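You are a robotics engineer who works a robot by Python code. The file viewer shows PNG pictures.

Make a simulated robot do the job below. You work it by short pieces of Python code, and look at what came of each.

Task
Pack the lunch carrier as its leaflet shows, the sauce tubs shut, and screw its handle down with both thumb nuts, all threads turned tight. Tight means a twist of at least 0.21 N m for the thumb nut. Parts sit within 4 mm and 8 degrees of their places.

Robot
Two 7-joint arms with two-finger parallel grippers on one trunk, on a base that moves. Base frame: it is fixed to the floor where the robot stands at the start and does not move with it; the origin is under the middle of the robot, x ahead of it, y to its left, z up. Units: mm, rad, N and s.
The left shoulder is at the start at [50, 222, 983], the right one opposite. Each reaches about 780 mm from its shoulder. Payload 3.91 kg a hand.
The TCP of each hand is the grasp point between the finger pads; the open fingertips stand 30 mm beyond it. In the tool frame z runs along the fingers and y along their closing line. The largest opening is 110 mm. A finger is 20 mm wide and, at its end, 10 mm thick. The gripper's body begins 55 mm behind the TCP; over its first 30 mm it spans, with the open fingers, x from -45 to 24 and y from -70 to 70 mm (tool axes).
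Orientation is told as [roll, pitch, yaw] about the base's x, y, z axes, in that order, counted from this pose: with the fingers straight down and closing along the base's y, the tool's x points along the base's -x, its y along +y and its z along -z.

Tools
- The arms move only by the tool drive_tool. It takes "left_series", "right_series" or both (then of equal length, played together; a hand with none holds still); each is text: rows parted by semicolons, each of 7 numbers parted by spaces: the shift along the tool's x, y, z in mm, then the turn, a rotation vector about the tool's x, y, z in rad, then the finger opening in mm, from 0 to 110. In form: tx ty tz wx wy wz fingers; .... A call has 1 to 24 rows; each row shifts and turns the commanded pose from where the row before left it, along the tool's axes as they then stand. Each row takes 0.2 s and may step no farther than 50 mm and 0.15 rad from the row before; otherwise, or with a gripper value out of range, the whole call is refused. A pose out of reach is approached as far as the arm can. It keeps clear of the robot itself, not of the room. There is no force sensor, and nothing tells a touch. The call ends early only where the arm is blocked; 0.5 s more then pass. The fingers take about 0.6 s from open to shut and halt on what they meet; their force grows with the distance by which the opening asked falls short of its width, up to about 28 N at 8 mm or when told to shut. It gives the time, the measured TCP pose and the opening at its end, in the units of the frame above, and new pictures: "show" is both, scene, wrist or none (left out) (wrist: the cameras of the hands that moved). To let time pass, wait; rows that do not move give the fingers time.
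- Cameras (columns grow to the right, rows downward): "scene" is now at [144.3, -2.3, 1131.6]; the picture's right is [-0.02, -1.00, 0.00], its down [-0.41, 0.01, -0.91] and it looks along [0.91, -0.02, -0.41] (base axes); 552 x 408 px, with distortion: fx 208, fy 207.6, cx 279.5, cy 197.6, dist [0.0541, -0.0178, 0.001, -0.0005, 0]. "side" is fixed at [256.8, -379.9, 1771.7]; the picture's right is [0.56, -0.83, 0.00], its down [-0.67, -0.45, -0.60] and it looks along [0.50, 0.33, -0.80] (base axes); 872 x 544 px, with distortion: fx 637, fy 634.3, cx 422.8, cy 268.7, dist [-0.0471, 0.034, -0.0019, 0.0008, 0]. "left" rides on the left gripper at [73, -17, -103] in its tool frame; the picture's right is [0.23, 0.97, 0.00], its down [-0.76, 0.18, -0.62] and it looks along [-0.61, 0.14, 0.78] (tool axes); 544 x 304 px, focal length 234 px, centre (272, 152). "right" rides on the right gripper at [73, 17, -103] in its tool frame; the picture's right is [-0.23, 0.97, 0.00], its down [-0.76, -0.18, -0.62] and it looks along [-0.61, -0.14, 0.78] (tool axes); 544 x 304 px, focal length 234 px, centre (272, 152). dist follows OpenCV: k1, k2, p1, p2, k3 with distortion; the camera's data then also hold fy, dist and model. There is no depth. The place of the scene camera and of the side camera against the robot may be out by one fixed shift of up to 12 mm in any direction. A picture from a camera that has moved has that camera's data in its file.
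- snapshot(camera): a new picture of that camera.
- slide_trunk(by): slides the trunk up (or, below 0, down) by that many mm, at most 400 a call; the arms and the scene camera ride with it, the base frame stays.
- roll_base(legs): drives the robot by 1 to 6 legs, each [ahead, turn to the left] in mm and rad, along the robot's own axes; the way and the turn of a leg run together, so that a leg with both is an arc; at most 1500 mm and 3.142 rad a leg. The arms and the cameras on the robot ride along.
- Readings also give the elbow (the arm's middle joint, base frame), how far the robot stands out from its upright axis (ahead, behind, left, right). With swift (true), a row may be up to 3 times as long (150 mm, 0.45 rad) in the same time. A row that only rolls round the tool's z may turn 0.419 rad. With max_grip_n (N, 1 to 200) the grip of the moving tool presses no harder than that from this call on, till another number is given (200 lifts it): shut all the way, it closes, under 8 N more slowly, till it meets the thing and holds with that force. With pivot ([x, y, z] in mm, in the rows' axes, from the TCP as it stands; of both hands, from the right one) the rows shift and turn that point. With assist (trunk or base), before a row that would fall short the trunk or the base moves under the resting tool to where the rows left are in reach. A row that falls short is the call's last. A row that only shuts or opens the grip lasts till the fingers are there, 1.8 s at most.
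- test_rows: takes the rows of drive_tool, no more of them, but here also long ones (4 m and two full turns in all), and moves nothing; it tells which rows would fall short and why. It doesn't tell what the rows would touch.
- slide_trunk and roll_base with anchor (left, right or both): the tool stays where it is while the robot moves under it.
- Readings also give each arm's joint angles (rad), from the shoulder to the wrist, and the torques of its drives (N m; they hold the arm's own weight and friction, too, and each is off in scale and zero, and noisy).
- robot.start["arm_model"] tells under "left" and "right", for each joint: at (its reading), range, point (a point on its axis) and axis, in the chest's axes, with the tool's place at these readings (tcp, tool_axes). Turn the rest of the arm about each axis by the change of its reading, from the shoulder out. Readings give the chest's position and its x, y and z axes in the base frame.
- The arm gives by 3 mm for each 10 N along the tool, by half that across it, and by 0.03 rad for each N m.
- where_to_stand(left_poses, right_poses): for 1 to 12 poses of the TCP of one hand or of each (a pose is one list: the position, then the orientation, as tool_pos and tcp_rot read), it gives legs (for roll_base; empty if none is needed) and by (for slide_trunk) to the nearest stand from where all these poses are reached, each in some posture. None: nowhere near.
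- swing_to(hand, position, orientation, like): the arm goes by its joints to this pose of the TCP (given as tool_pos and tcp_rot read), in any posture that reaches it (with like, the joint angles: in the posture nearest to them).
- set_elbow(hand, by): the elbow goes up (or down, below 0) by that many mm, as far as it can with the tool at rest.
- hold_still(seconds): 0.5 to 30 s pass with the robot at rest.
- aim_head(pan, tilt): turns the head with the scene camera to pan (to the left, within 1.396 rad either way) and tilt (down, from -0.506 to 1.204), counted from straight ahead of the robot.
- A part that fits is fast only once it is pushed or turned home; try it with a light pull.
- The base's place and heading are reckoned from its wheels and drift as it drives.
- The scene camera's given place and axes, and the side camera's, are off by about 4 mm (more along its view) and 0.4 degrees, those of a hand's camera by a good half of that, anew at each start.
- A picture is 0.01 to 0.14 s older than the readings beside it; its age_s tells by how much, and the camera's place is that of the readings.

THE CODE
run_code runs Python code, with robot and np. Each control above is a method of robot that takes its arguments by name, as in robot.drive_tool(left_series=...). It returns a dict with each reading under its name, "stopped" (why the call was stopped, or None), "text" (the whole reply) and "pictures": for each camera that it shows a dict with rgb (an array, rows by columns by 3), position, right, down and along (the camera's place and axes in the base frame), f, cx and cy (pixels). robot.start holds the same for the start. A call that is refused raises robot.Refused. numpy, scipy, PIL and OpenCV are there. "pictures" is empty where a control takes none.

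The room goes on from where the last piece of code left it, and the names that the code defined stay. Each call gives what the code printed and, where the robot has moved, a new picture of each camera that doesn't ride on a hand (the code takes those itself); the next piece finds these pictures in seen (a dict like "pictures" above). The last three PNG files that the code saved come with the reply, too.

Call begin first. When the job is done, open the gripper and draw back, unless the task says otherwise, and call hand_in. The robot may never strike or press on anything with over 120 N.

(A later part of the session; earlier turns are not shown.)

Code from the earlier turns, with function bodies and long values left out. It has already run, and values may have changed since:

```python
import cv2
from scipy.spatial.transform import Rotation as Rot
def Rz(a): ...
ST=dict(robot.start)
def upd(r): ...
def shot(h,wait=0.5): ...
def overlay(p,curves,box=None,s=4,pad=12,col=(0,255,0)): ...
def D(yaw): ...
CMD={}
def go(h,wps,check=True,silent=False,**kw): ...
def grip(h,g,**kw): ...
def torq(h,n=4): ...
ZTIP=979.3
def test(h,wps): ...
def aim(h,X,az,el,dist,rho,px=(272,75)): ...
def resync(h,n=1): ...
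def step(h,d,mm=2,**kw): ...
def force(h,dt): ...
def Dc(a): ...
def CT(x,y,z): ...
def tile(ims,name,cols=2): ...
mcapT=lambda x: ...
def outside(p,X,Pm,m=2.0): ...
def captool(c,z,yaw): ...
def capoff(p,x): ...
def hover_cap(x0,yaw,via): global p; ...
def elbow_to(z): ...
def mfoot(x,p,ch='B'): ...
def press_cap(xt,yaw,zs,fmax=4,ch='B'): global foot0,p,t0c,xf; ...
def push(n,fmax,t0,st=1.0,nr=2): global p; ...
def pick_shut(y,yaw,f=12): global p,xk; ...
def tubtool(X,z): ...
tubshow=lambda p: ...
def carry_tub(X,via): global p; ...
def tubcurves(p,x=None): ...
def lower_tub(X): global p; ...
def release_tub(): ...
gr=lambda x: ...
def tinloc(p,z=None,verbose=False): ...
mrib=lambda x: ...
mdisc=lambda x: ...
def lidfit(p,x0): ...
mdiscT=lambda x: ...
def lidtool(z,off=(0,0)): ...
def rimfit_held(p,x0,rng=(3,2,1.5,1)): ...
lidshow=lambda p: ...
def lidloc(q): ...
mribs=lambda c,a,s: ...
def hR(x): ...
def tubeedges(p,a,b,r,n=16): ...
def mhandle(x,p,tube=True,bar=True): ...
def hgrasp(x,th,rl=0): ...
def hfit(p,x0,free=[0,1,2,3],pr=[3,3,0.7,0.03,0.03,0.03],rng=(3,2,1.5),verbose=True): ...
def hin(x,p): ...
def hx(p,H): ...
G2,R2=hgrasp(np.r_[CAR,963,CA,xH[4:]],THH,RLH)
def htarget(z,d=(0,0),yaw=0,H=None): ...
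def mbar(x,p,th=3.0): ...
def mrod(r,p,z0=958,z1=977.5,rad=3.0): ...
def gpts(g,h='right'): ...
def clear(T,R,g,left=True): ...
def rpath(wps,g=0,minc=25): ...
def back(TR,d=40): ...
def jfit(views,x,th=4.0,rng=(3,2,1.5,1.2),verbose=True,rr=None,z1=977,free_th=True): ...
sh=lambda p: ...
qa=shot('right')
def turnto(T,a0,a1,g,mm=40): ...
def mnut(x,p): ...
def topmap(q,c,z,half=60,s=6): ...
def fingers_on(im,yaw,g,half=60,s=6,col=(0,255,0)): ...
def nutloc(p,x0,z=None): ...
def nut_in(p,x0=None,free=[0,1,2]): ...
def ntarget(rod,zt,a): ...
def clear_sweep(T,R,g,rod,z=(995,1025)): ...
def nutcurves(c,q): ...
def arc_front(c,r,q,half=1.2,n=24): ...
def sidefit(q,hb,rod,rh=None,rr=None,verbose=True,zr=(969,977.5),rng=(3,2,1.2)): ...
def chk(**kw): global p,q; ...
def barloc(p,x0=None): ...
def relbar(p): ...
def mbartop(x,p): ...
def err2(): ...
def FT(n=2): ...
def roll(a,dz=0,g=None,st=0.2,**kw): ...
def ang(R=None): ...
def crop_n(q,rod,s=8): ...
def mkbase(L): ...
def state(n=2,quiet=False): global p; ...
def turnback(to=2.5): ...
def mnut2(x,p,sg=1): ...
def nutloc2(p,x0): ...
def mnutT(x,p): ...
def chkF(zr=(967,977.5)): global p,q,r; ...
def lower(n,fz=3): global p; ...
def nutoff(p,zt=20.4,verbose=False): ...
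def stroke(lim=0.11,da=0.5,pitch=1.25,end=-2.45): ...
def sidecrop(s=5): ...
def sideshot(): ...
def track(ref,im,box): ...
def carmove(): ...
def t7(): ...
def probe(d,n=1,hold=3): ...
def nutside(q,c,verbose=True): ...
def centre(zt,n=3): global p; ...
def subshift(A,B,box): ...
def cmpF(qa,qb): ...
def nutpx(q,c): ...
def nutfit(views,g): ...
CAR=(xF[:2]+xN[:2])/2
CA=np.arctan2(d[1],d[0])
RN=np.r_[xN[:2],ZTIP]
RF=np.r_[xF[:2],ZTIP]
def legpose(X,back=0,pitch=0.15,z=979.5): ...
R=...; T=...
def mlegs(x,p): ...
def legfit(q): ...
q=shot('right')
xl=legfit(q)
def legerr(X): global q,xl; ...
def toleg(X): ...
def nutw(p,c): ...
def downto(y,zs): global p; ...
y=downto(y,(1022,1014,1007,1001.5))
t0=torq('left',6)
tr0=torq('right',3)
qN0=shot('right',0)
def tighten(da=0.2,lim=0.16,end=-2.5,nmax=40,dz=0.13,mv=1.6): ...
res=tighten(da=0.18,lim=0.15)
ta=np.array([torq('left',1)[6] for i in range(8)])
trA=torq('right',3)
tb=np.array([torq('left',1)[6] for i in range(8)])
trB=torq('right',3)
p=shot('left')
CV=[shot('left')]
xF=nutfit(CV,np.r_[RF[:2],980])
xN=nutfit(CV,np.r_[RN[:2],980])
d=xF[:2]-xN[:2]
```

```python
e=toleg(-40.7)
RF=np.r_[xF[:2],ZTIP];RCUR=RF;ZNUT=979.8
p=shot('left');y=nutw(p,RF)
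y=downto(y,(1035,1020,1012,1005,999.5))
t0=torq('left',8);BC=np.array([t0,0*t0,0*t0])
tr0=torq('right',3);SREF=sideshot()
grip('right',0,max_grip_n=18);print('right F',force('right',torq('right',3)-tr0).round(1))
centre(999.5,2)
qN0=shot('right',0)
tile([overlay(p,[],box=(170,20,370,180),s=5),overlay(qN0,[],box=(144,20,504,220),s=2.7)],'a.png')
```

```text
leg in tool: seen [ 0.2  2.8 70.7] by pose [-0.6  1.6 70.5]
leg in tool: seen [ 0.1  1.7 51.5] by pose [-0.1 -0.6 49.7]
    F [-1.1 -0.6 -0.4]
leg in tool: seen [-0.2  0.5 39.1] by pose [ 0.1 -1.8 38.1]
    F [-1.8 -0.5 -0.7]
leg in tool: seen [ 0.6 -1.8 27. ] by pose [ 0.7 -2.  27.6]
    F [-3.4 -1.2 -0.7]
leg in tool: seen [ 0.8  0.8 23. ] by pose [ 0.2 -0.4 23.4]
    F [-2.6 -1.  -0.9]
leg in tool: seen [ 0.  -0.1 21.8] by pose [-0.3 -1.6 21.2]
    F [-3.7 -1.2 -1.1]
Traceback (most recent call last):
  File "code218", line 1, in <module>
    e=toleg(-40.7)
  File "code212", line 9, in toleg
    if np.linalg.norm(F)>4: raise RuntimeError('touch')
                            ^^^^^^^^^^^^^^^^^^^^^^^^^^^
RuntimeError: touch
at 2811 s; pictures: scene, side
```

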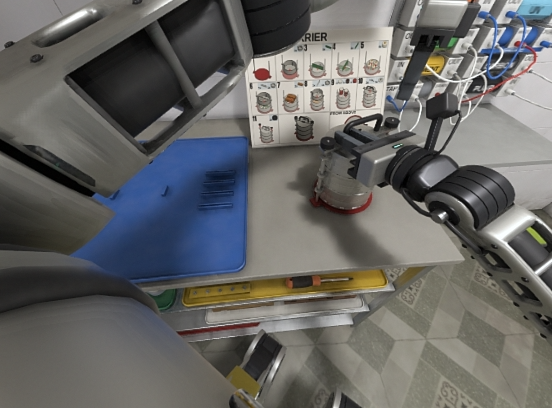

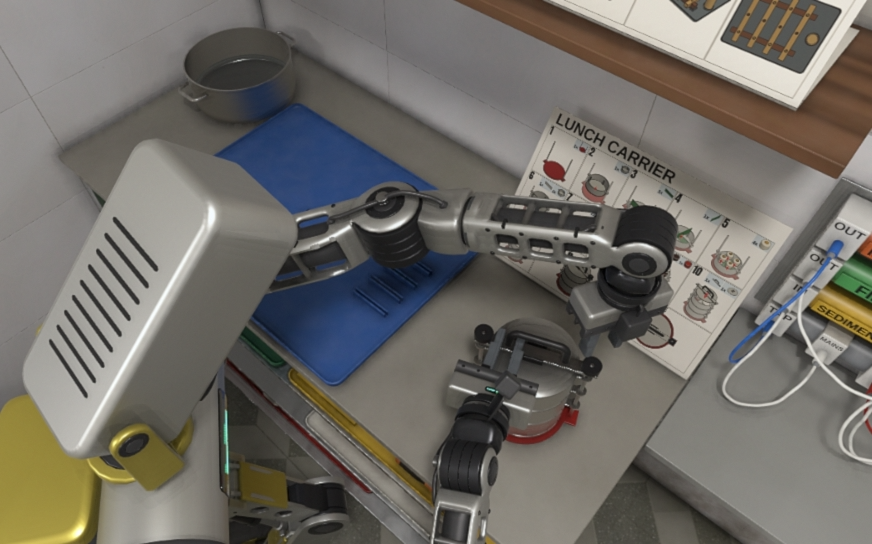

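```python
q=shot('right')
tile([overlay(q,mlegs(xl,q),box=(144,40,484,220),s=5),sidecrop(4)],'a.png',1)
```

```text
at 2811 s; pictures: scene, side, a.png
```

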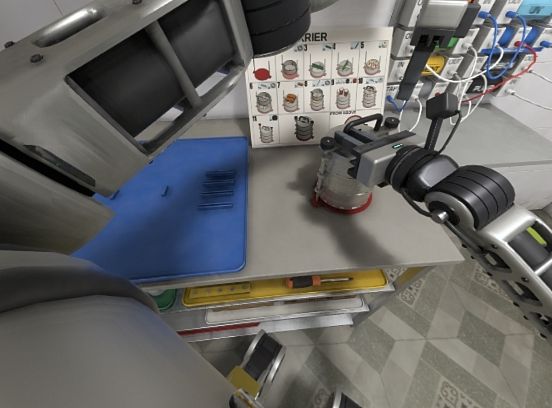

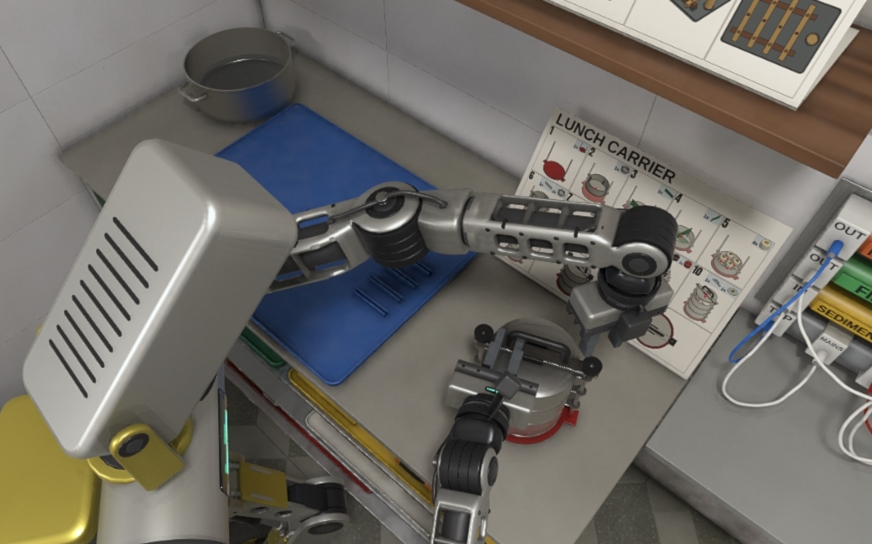

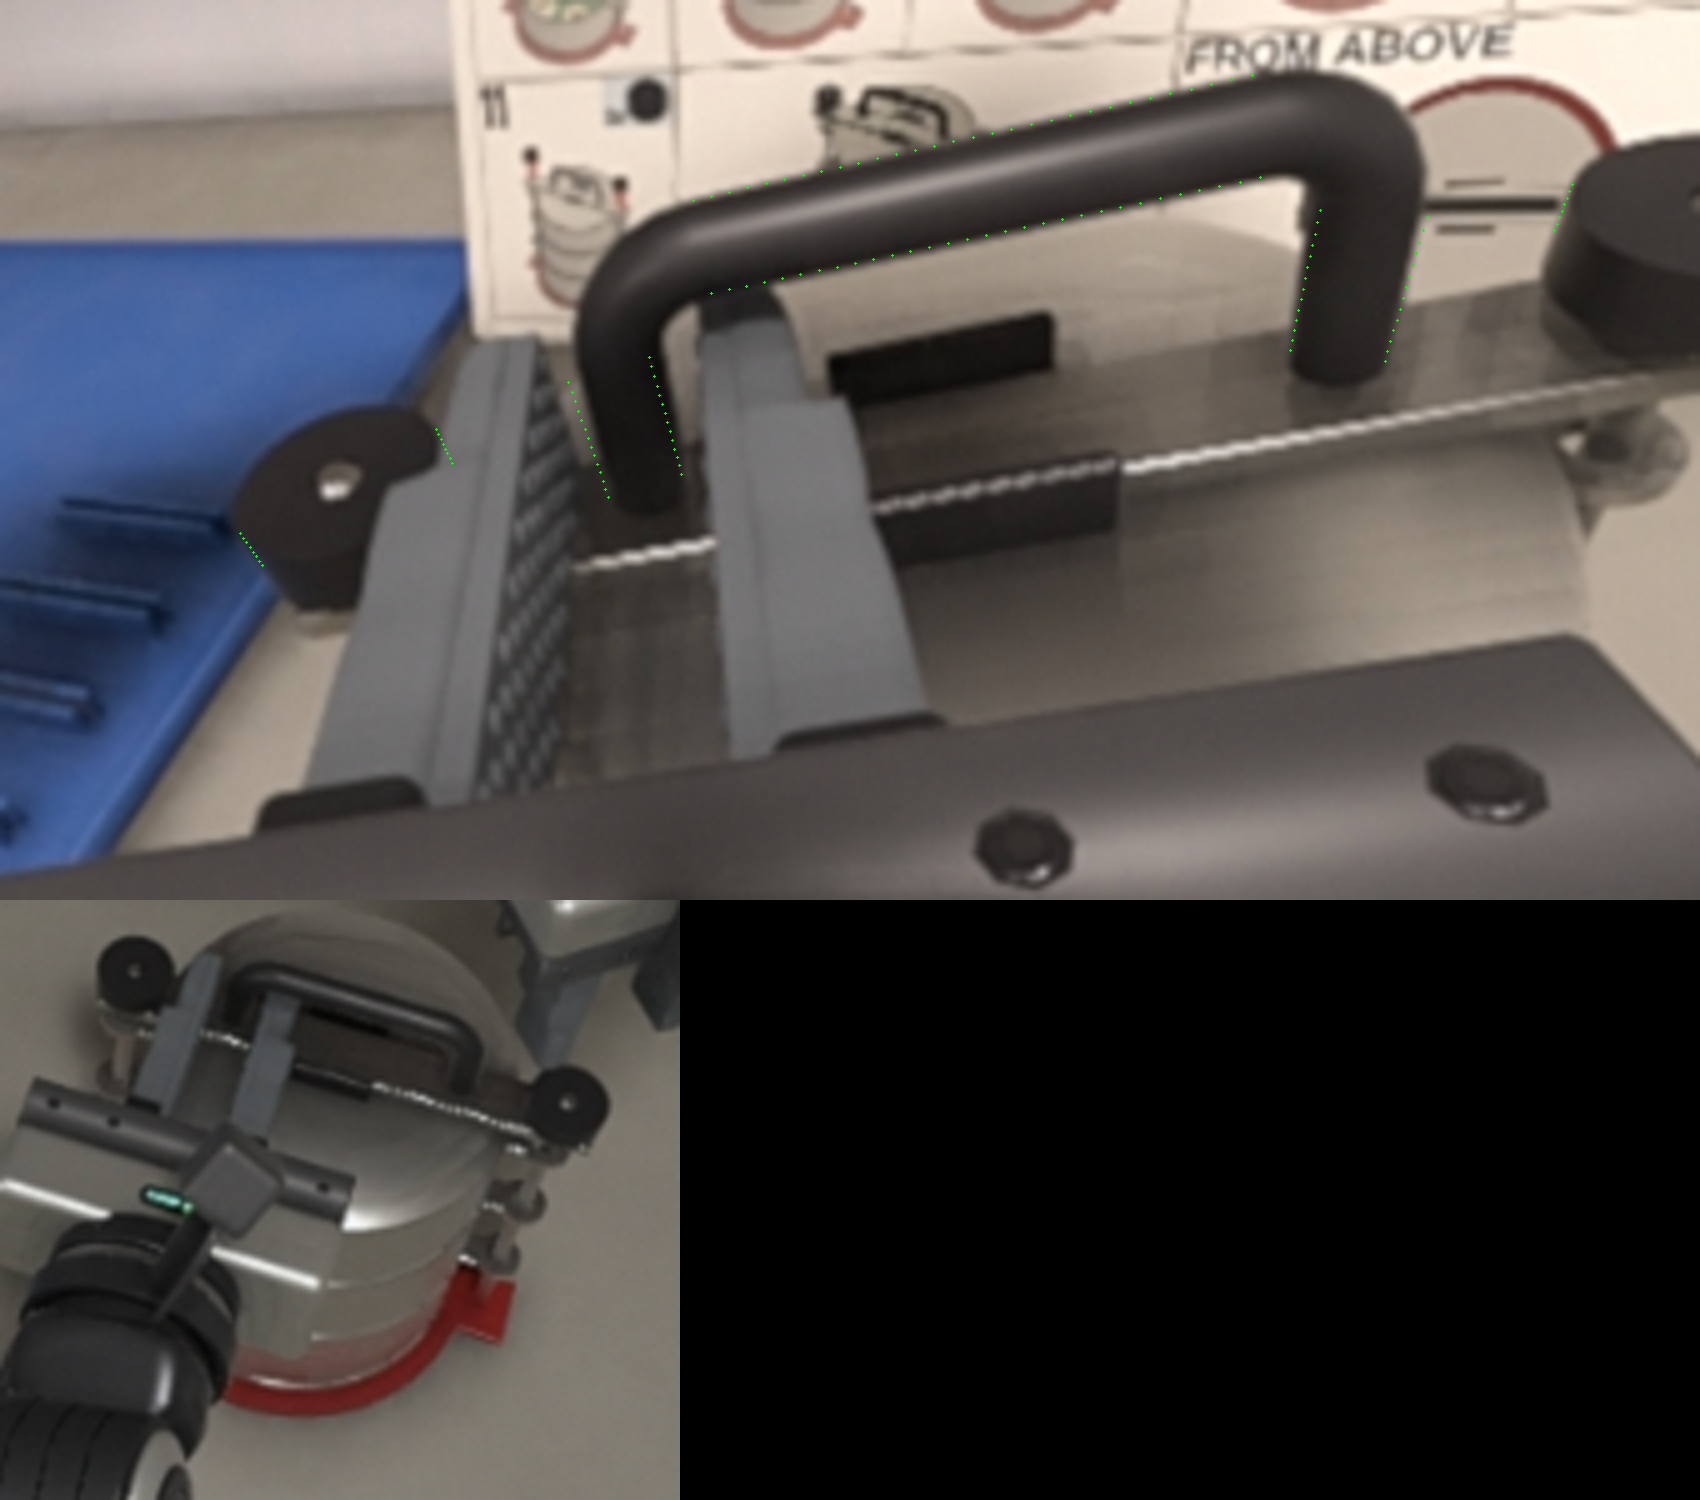

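```python
RF=np.r_[xF[:2],ZTIP];RCUR=RF;ZNUT=979.8
p=shot('left');y=nutw(p,RF)
y=downto(y,(1035,1020,1012,1005,999.5))
t0=torq('left',8);BC=np.array([t0,0*t0,0*t0])
e=legerr(-40.7)
tr0=torq('right',3)
grip('right',0,max_grip_n=18);print('right F',force('right',torq('right',3)-tr0).round(1))
centre(999.5,2)
qN0=shot('right',0)
tile([overlay(p,[],box=(170,20,370,180),s=5),overlay(qN0,[],box=(164,20,524,220),s=2.7)],'a.png')
```

```text
nut-tool [  0.5  -0.3 -55.2]
nut-tool [ -0.2   0.2 -39.9]
nut-tool [  0.2   0.3 -32.4]
nut-tool [  0.1   0.2 -25.6]
nut-tool [ -0.6  -0.1 -18.8]
leg in tool: seen [ 0.1 -0.2 21.7] by pose [-0.3 -1.7 21.3]
gap 11.5 
right F [-1.8  0.6 -7.8]
  lacks [-0.9 -0.1  1.3]
  lacks [-0.6  0.4  0.7]
at 2831 s; pictures: scene, side, a.png
```

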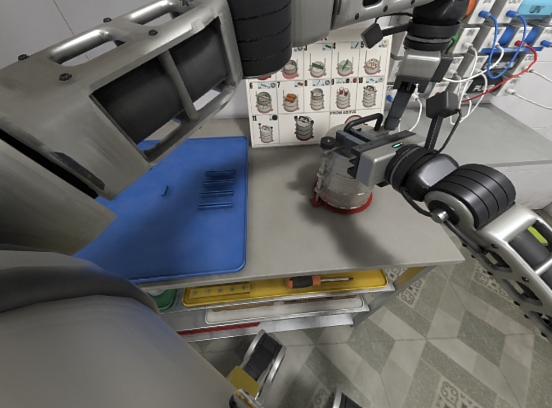

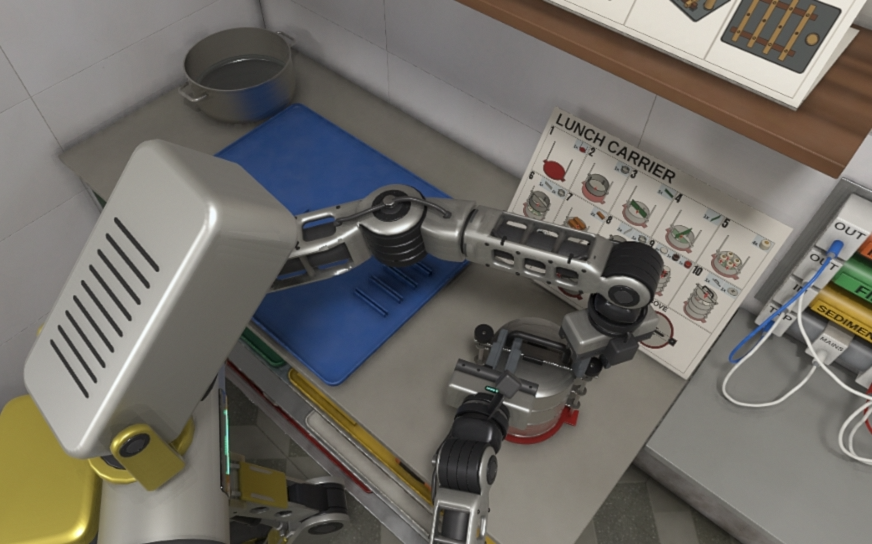

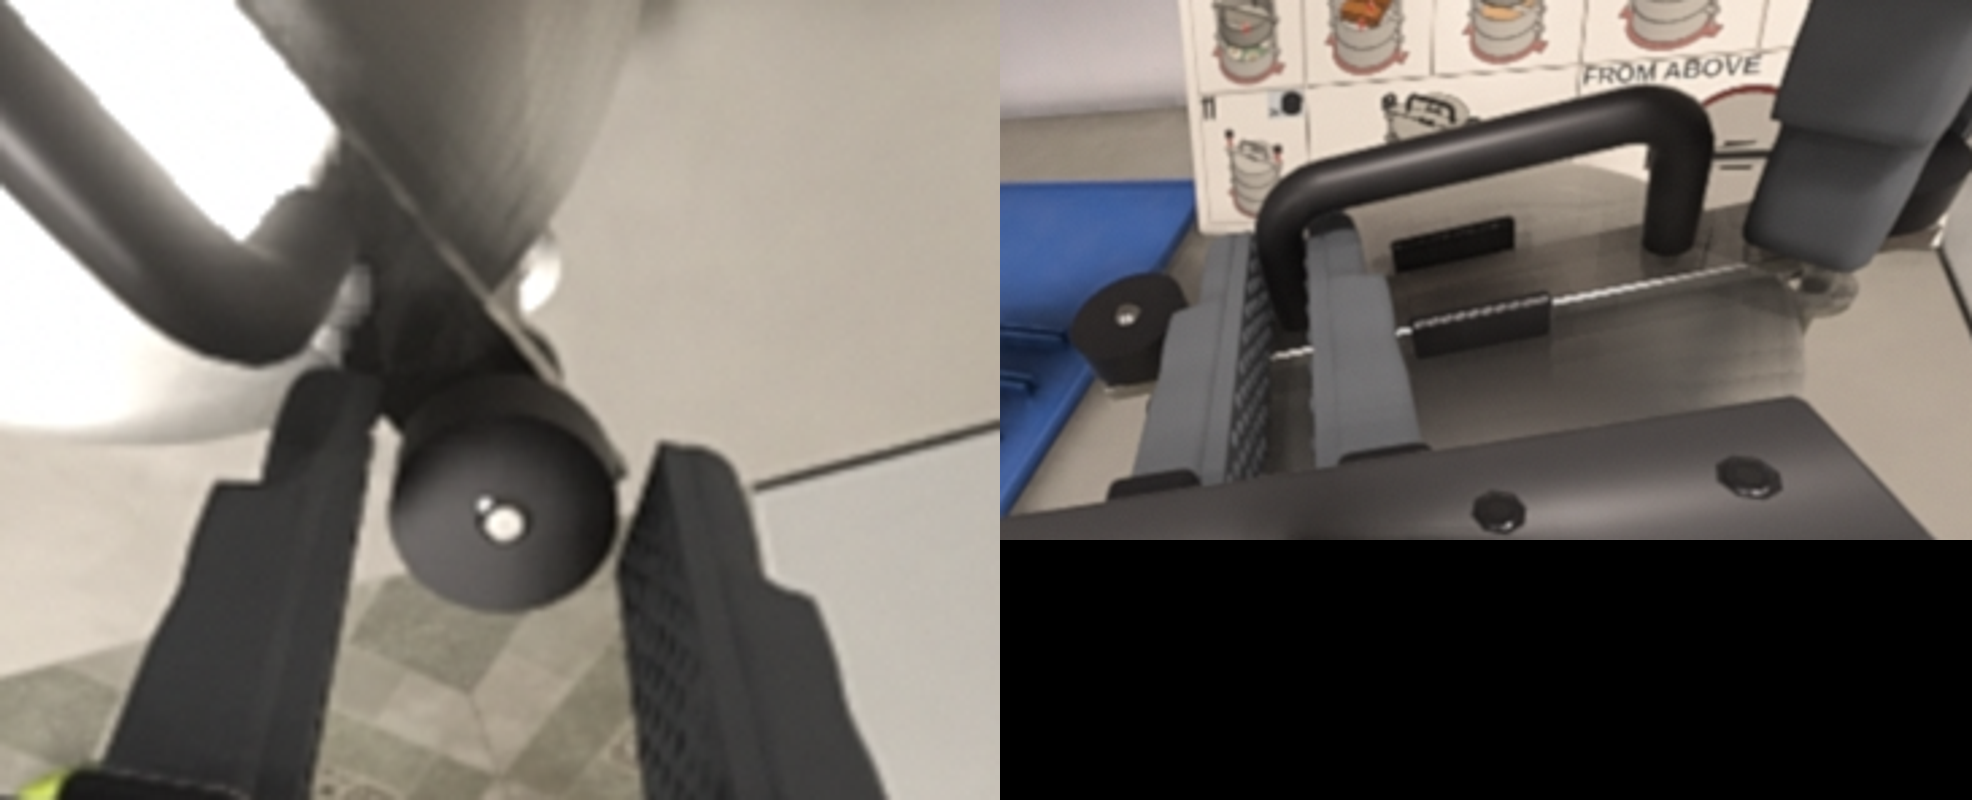

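```python
for i in range(4):
    F=force('right',torq('right',3)-tr0);print('right F',F.round(1))
    if F[2]>-2.5: break
    step('right',[0,0,-0.8],1)
centre(999.5,2)
t0=torq('left',8);BC=np.array([t0,0*t0,0*t0])
BOXN=(473,322,495,342);BOXF=(560,406,584,430);SREF=sideshot()
grip('left',0,max_grip_n=200)
res=tighten(da=0.04,lim=0.32,nmax=25,dz=0,mv=2.5);print(res)
```

```text
right F [-2.1  0.1 -8.7]
right F [-1.5  0.3 -5.2]
right F [ 0.2 -0.4  2.2]
  lacks [ 0.9 -0.5 -1.7]
  lacks [-0.3  0.4  1.1]
gap 25.0 
q7 -0.84 t7 -0.466 lag 0.012 F [-0.7  0.5 -0.3] z 1000.0 px [ 0.1 -0.2] [-0.   0.2]
torque
at 2845 s; pictures: scene, side
```

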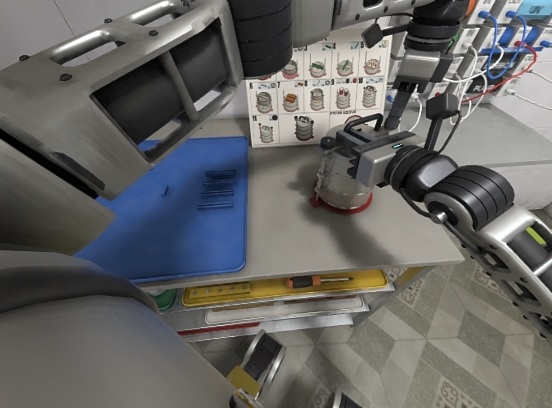

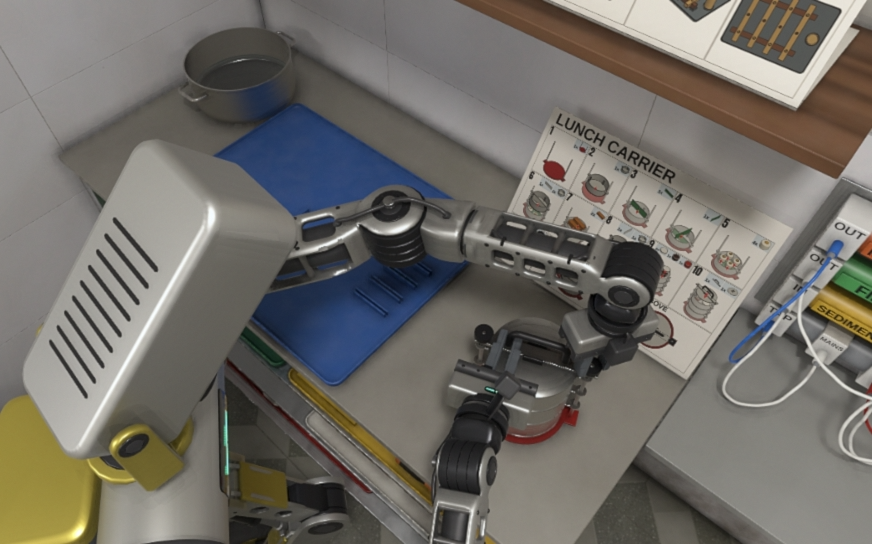

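```python
ta=np.array([torq('left',1)[6] for i in range(5)])
grip('left',34)
tb=np.array([torq('left',1)[6] for i in range(6)])
print('held',ta.round(2),'free',tb.round(2),'twist %.3f'%(tb.mean()-ta.mean()))
p=shot('left');o=nutoff(p,zt=p['T'][2]-979.8);print(o)
step('left',p['R']@np.r_[o,0]*0.5,1);step('left',[0,0,20],4);step('left',[0,0,60],12)
grip('right',18);e=legerr(-40.7)
step('right',-CMD['right'][1][:,2]*25,4);step('right',-CMD['right'][1][:,2]*45,12)
q=shot('right');print(carmove())
tile([cv2.resize(q['rgb'][0:200,100:500],None,fx=4,fy=4,interpolation=cv2.INTER_CUBIC)],'a.png')
```

```text
gap 33.3 
held [-0.39 -0.37 -0.37 -0.35 -0.32] free [0.03 0.04 0.01 0.02 0.03 0.03] twist 0.387
[-0.21 -0.08]
gap 18.3 
leg in tool: seen [ 2.4 -1.6 19.3] by pose [ 1.5 -1.4 20.8]
(array([ 0.06, -0.27]), array([-0.02,  0.23]))
at 2860 s; pictures: scene, side, a.png
```

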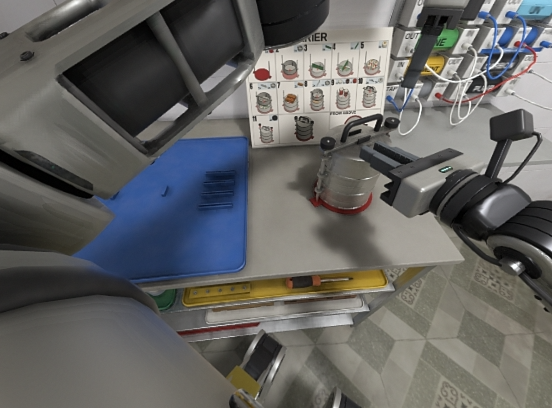

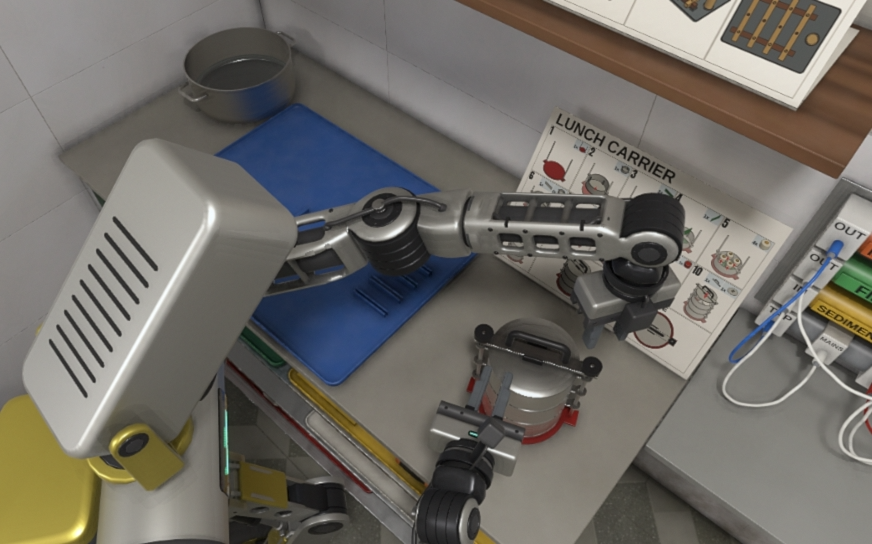

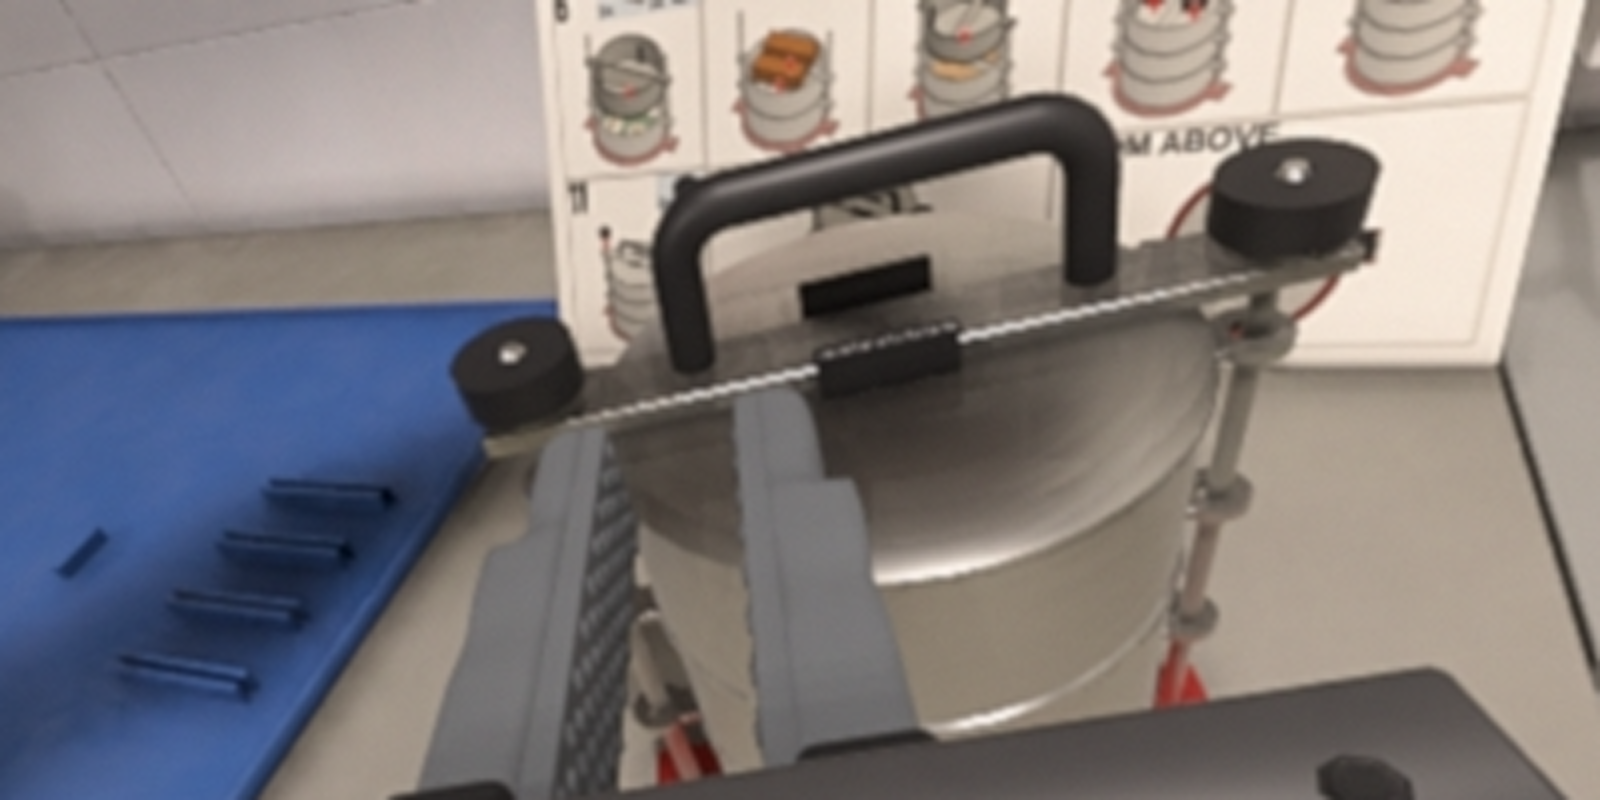

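```python
resync('left');resync('right')
go('left',[(CT(20,20,1110),Dc(-0.3),80,25),(np.array([740,-40,1100.]),Dc(0),110,30),(np.array([720,120,1080.]),D(-0.8),110,30)])
T,R=aim('right',CT(0,0,955),CA-1.57,0.06,262,0,(272,62));print(clear(T,R,110),test('right',[(T,R,110)]))
rpath([(CMD['right'][0]-CMD['right'][1][:,2]*50,CMD['right'][1]),(T,R)],g=110)
qa=shot('right')
T2,R2=aim('right',CT(0,0,890),CA-1.57,0.25,330,0,(272,75));print(clear(T2,R2,110),test('right',[(T2,R2,110)]))
tile([cv2.resize(qa['rgb'][0:170,150:400],None,fx=7,fy=7,interpolation=cv2.INTER_CUBIC)],'a.png')
```

```text
Traceback (most recent call last):
  File "code223", line 2, in <module>
    go('left',[(CT(20,20,1110),Dc(-0.3),80,25),(np.array([740,-40,1100.]),Dc(0),110,30),(np.array([720,120,1080.]),D(-0.8),110,30)])
    ~~^^^^^^^^^^^^^^^^^^^^^^^^^^^^^^^^^^^^^^^^^^^^^^^^^^^^^^^^^^^^^^^^^^^^^^^^^^^^^^^^^^^^^^^^^^^^^^^^^^^^^^^^^^^^^^^^^^^^^^^^^^^^^^
  File "code35", line 30, in go
    if not t.startswith('every'): raise RuntimeError('NOT MOVED: '+t)
                                  ^^^^^^^^^^^^^^^^^^^^^^^^^^^^^^^^^^^
RuntimeError: NOT MOVED: left hand would fall short: row 3 (row 3: joint 6 at its end (1 is at the shoulder); short by 34.0 mm and 0.105 rad; another posture of the arm reaches the last pose; with assist the robot looks for a place from which the rows are in reach)
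at 2861 s; pictures: scene, side
```

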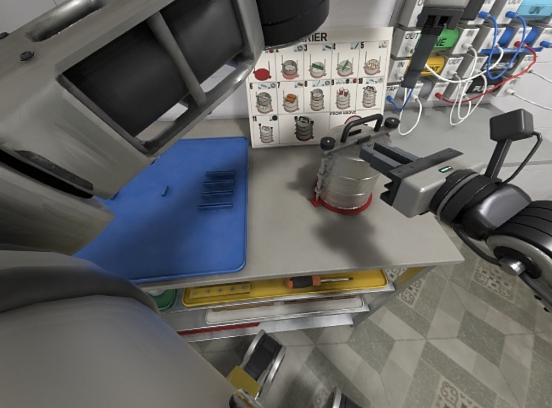

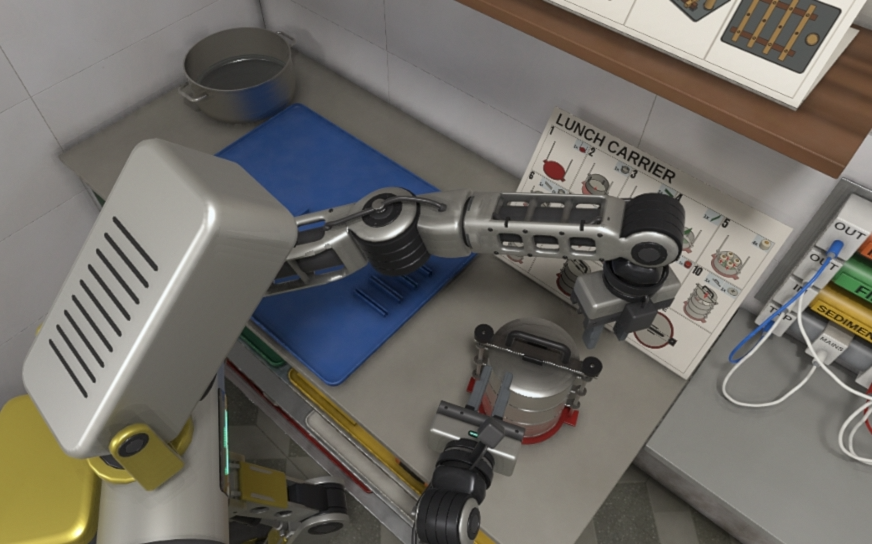

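```python
go('left',[(CT(20,20,1085),Dc(-0.3),80,25),(np.array([750,-60,1070.]),Dc(0),110,30),(np.array([780,200,1000.]),D(-0.8),110,30)])
T,R=aim('right',CT(0,0,955),CA-1.57,0.06,262,0,(272,62));print(clear(T,R,110),test('right',[(T,R,110)]))
go('right',[(CMD['right'][0]-CMD['right'][1][:,2]*55,None,18,20)])
rpath([(T,R)],g=110)
qa=shot('right')
tile([cv2.resize(qa['rgb'][0:200,140:410],None,fx=6.5,fy=6.5,interpolation=cv2.INTER_CUBIC)],'a.png')
```

```text
l xyz [780.2 199.1 997.6] err [ 0.2 -0.9 -2.4] [-1.  1.  1.] gap 109.7 q [ 1.8   1.92 -1.46  2.06  1.66 -1.89  0.12] elb [ 539.  479. 1094.] 
(60, 391, 819) every row is in reach
r xyz [ 569.3 -261.6 1001.2] err [-0.4 -0.3 -0.6] [ 1.  2. -1.] gap 18.3 q [ 0.66  0.7  -0.91  2.28 -2.52  0.58  0.39] elb [ 191. -393.  936.] 
clearance [ 51 357 819]
Traceback (most recent call last):
  File "code224", line 4, in <module>
    rpath([(T,R)],g=110)
    ~~~~~^^^^^^^^^^^^^^^
  File "code166", line 9, in rpath
    if min(worst[:2])<minc or worst[2]<830: raise RuntimeError('too near')
                                            ^^^^^^^^^^^^^^^^^^^^^^^^^^^^^^
RuntimeError: too near
at 2867 s; pictures: scene, side
```

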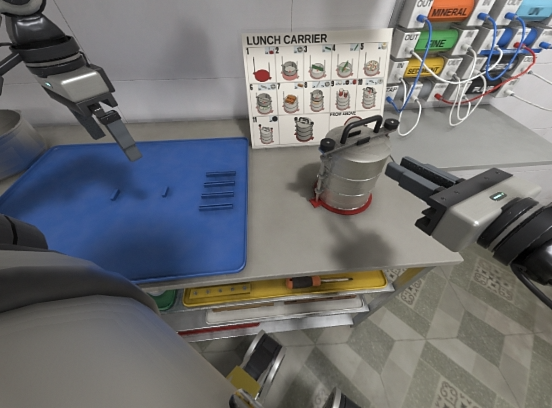

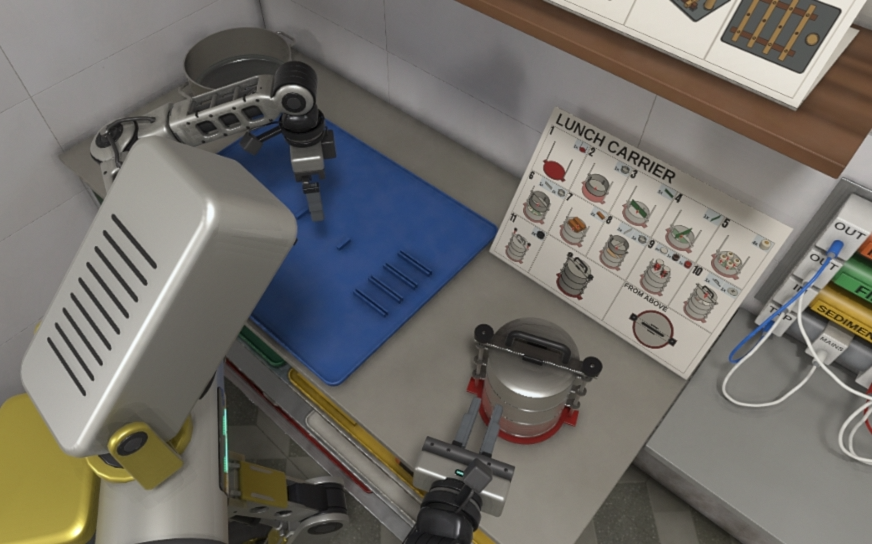

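```python
T,R=aim('right',CT(0,0,965),CA-1.57,0.16,262,0,(272,50));print(clear(T,R,110),test('right',[(T,R,110)]))
rpath([(T,R)],g=110)
qa=shot('right')
tile([cv2.resize(qa['rgb'][0:200,140:410],None,fx=6.5,fy=6.5,interpolation=cv2.INTER_CUBIC)],'a.png')
```

```text
(64, 391, 875) every row is in reach
clearance [ 52 357 875]
r xyz [ 567.2 -290.7  943.8] err [-1.9 -0.6 -0.7] [1. 3. 3.] gap 109.4 q [ 0.37  0.69 -0.85  2.08 -2.56  0.08  0.16] elb [ 148. -358.  889.]
at 2869 s; pictures: scene, side, a.png
```

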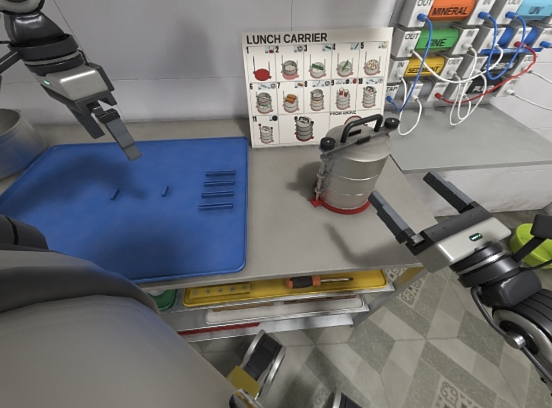

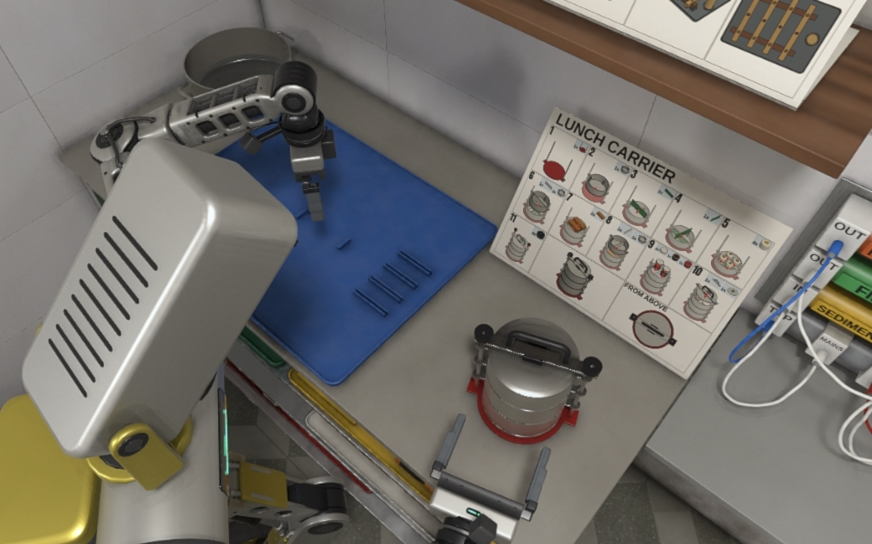

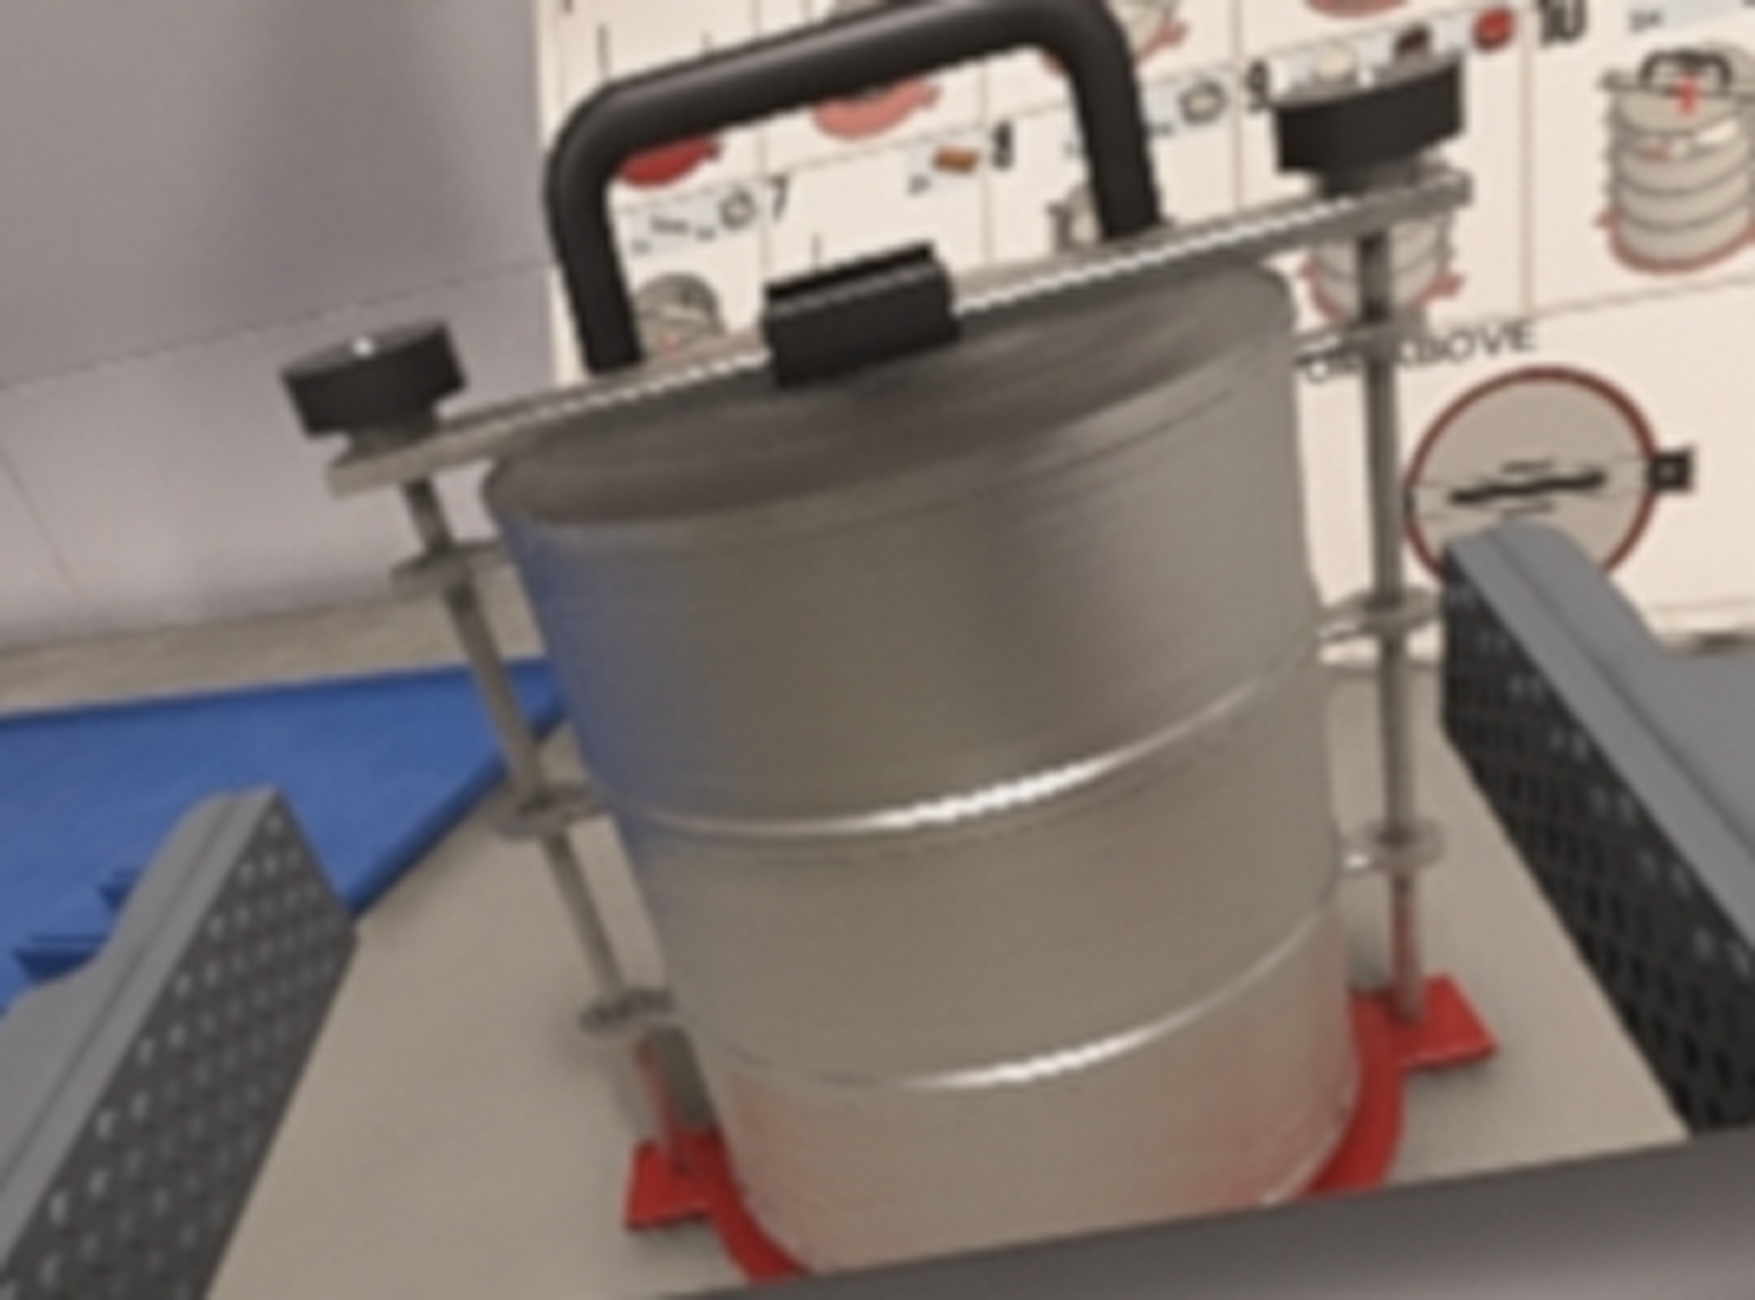

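```python
T=CMD['right'][0]+Rz(CA)@[90,-70,80];R=CMD['right'][1]
print(test('right',[(T,R,110)]));rpath([(T,R)],g=110)
upd(robot.hold_still(seconds=3));print(ST['left_finger_gap'],ST['right_finger_gap'],carmove())
tile([sidecrop(6)],'a.png')
```

```text
every row is in reach
clearance [ 64 391 875]
r xyz [ 523.9 -394.4 1023.5] err [ 0.   0.3 -1. ] [1. 4. 5.] gap 109.4 q [ 0.97  1.16 -1.23  2.08 -2.26 -0.18  0.38] elb [ 112. -438. 1034.] 
109.7 109.4 (array([ 0.05, -0.25]), array([-0.03,  0.23]))
at 2874 s; pictures: scene, side, a.png
```

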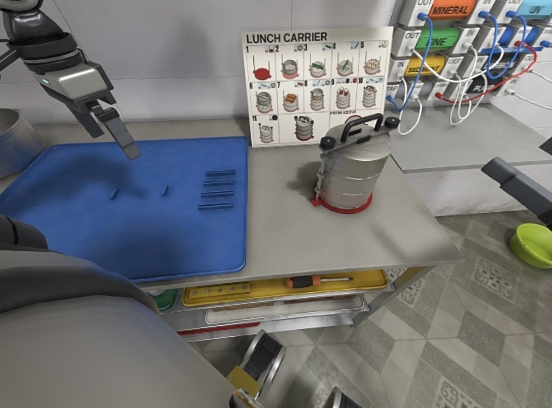

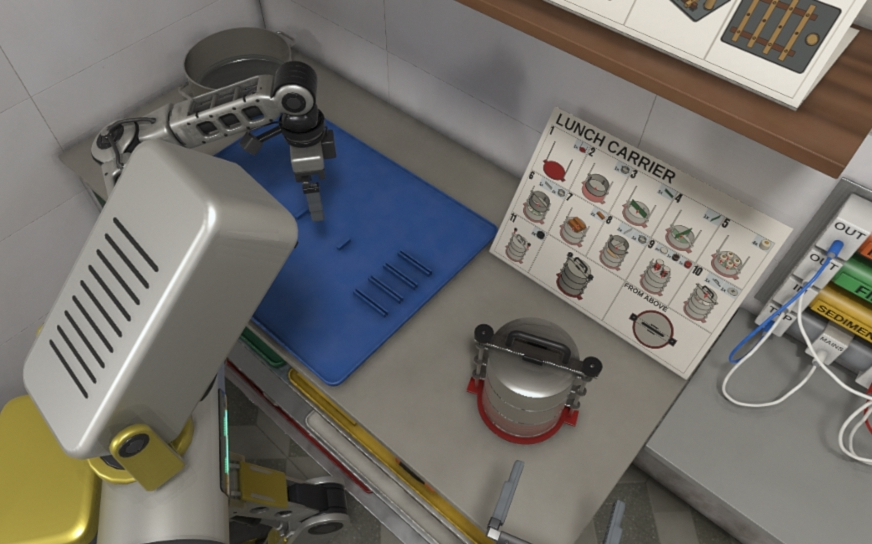

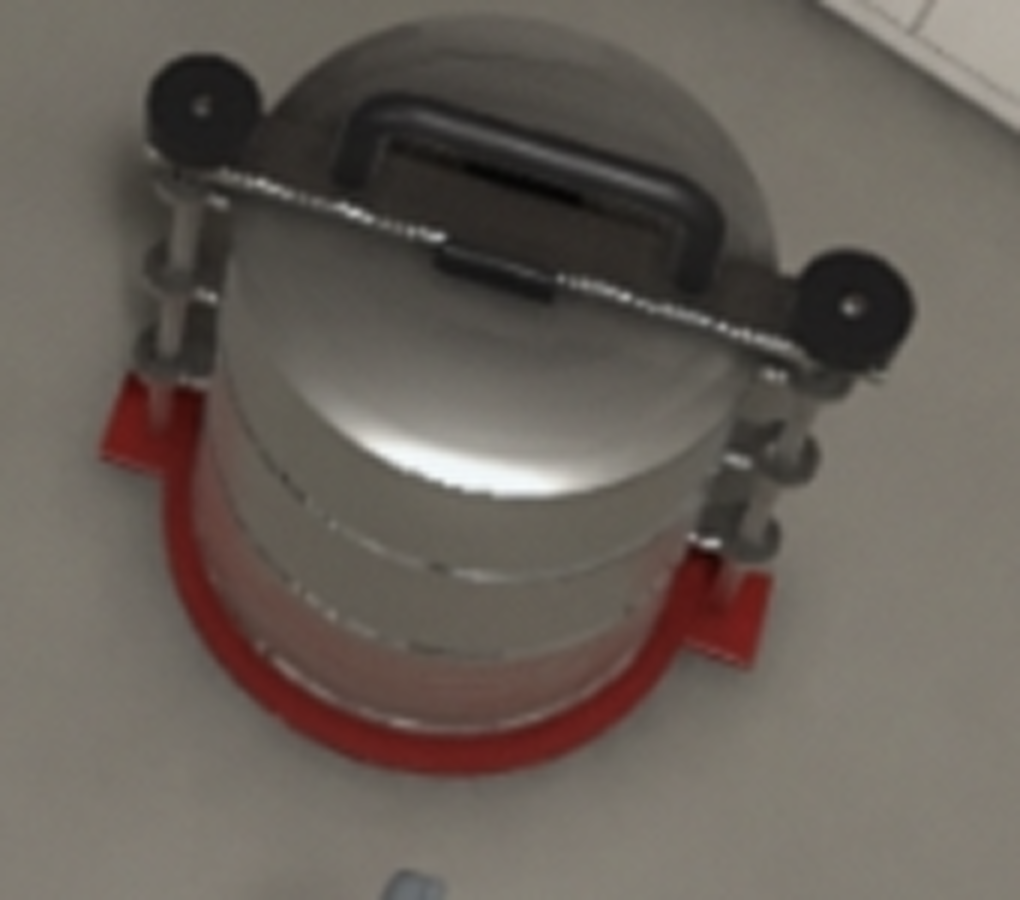

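Request:
hand_in()

```text
Handed in.
```

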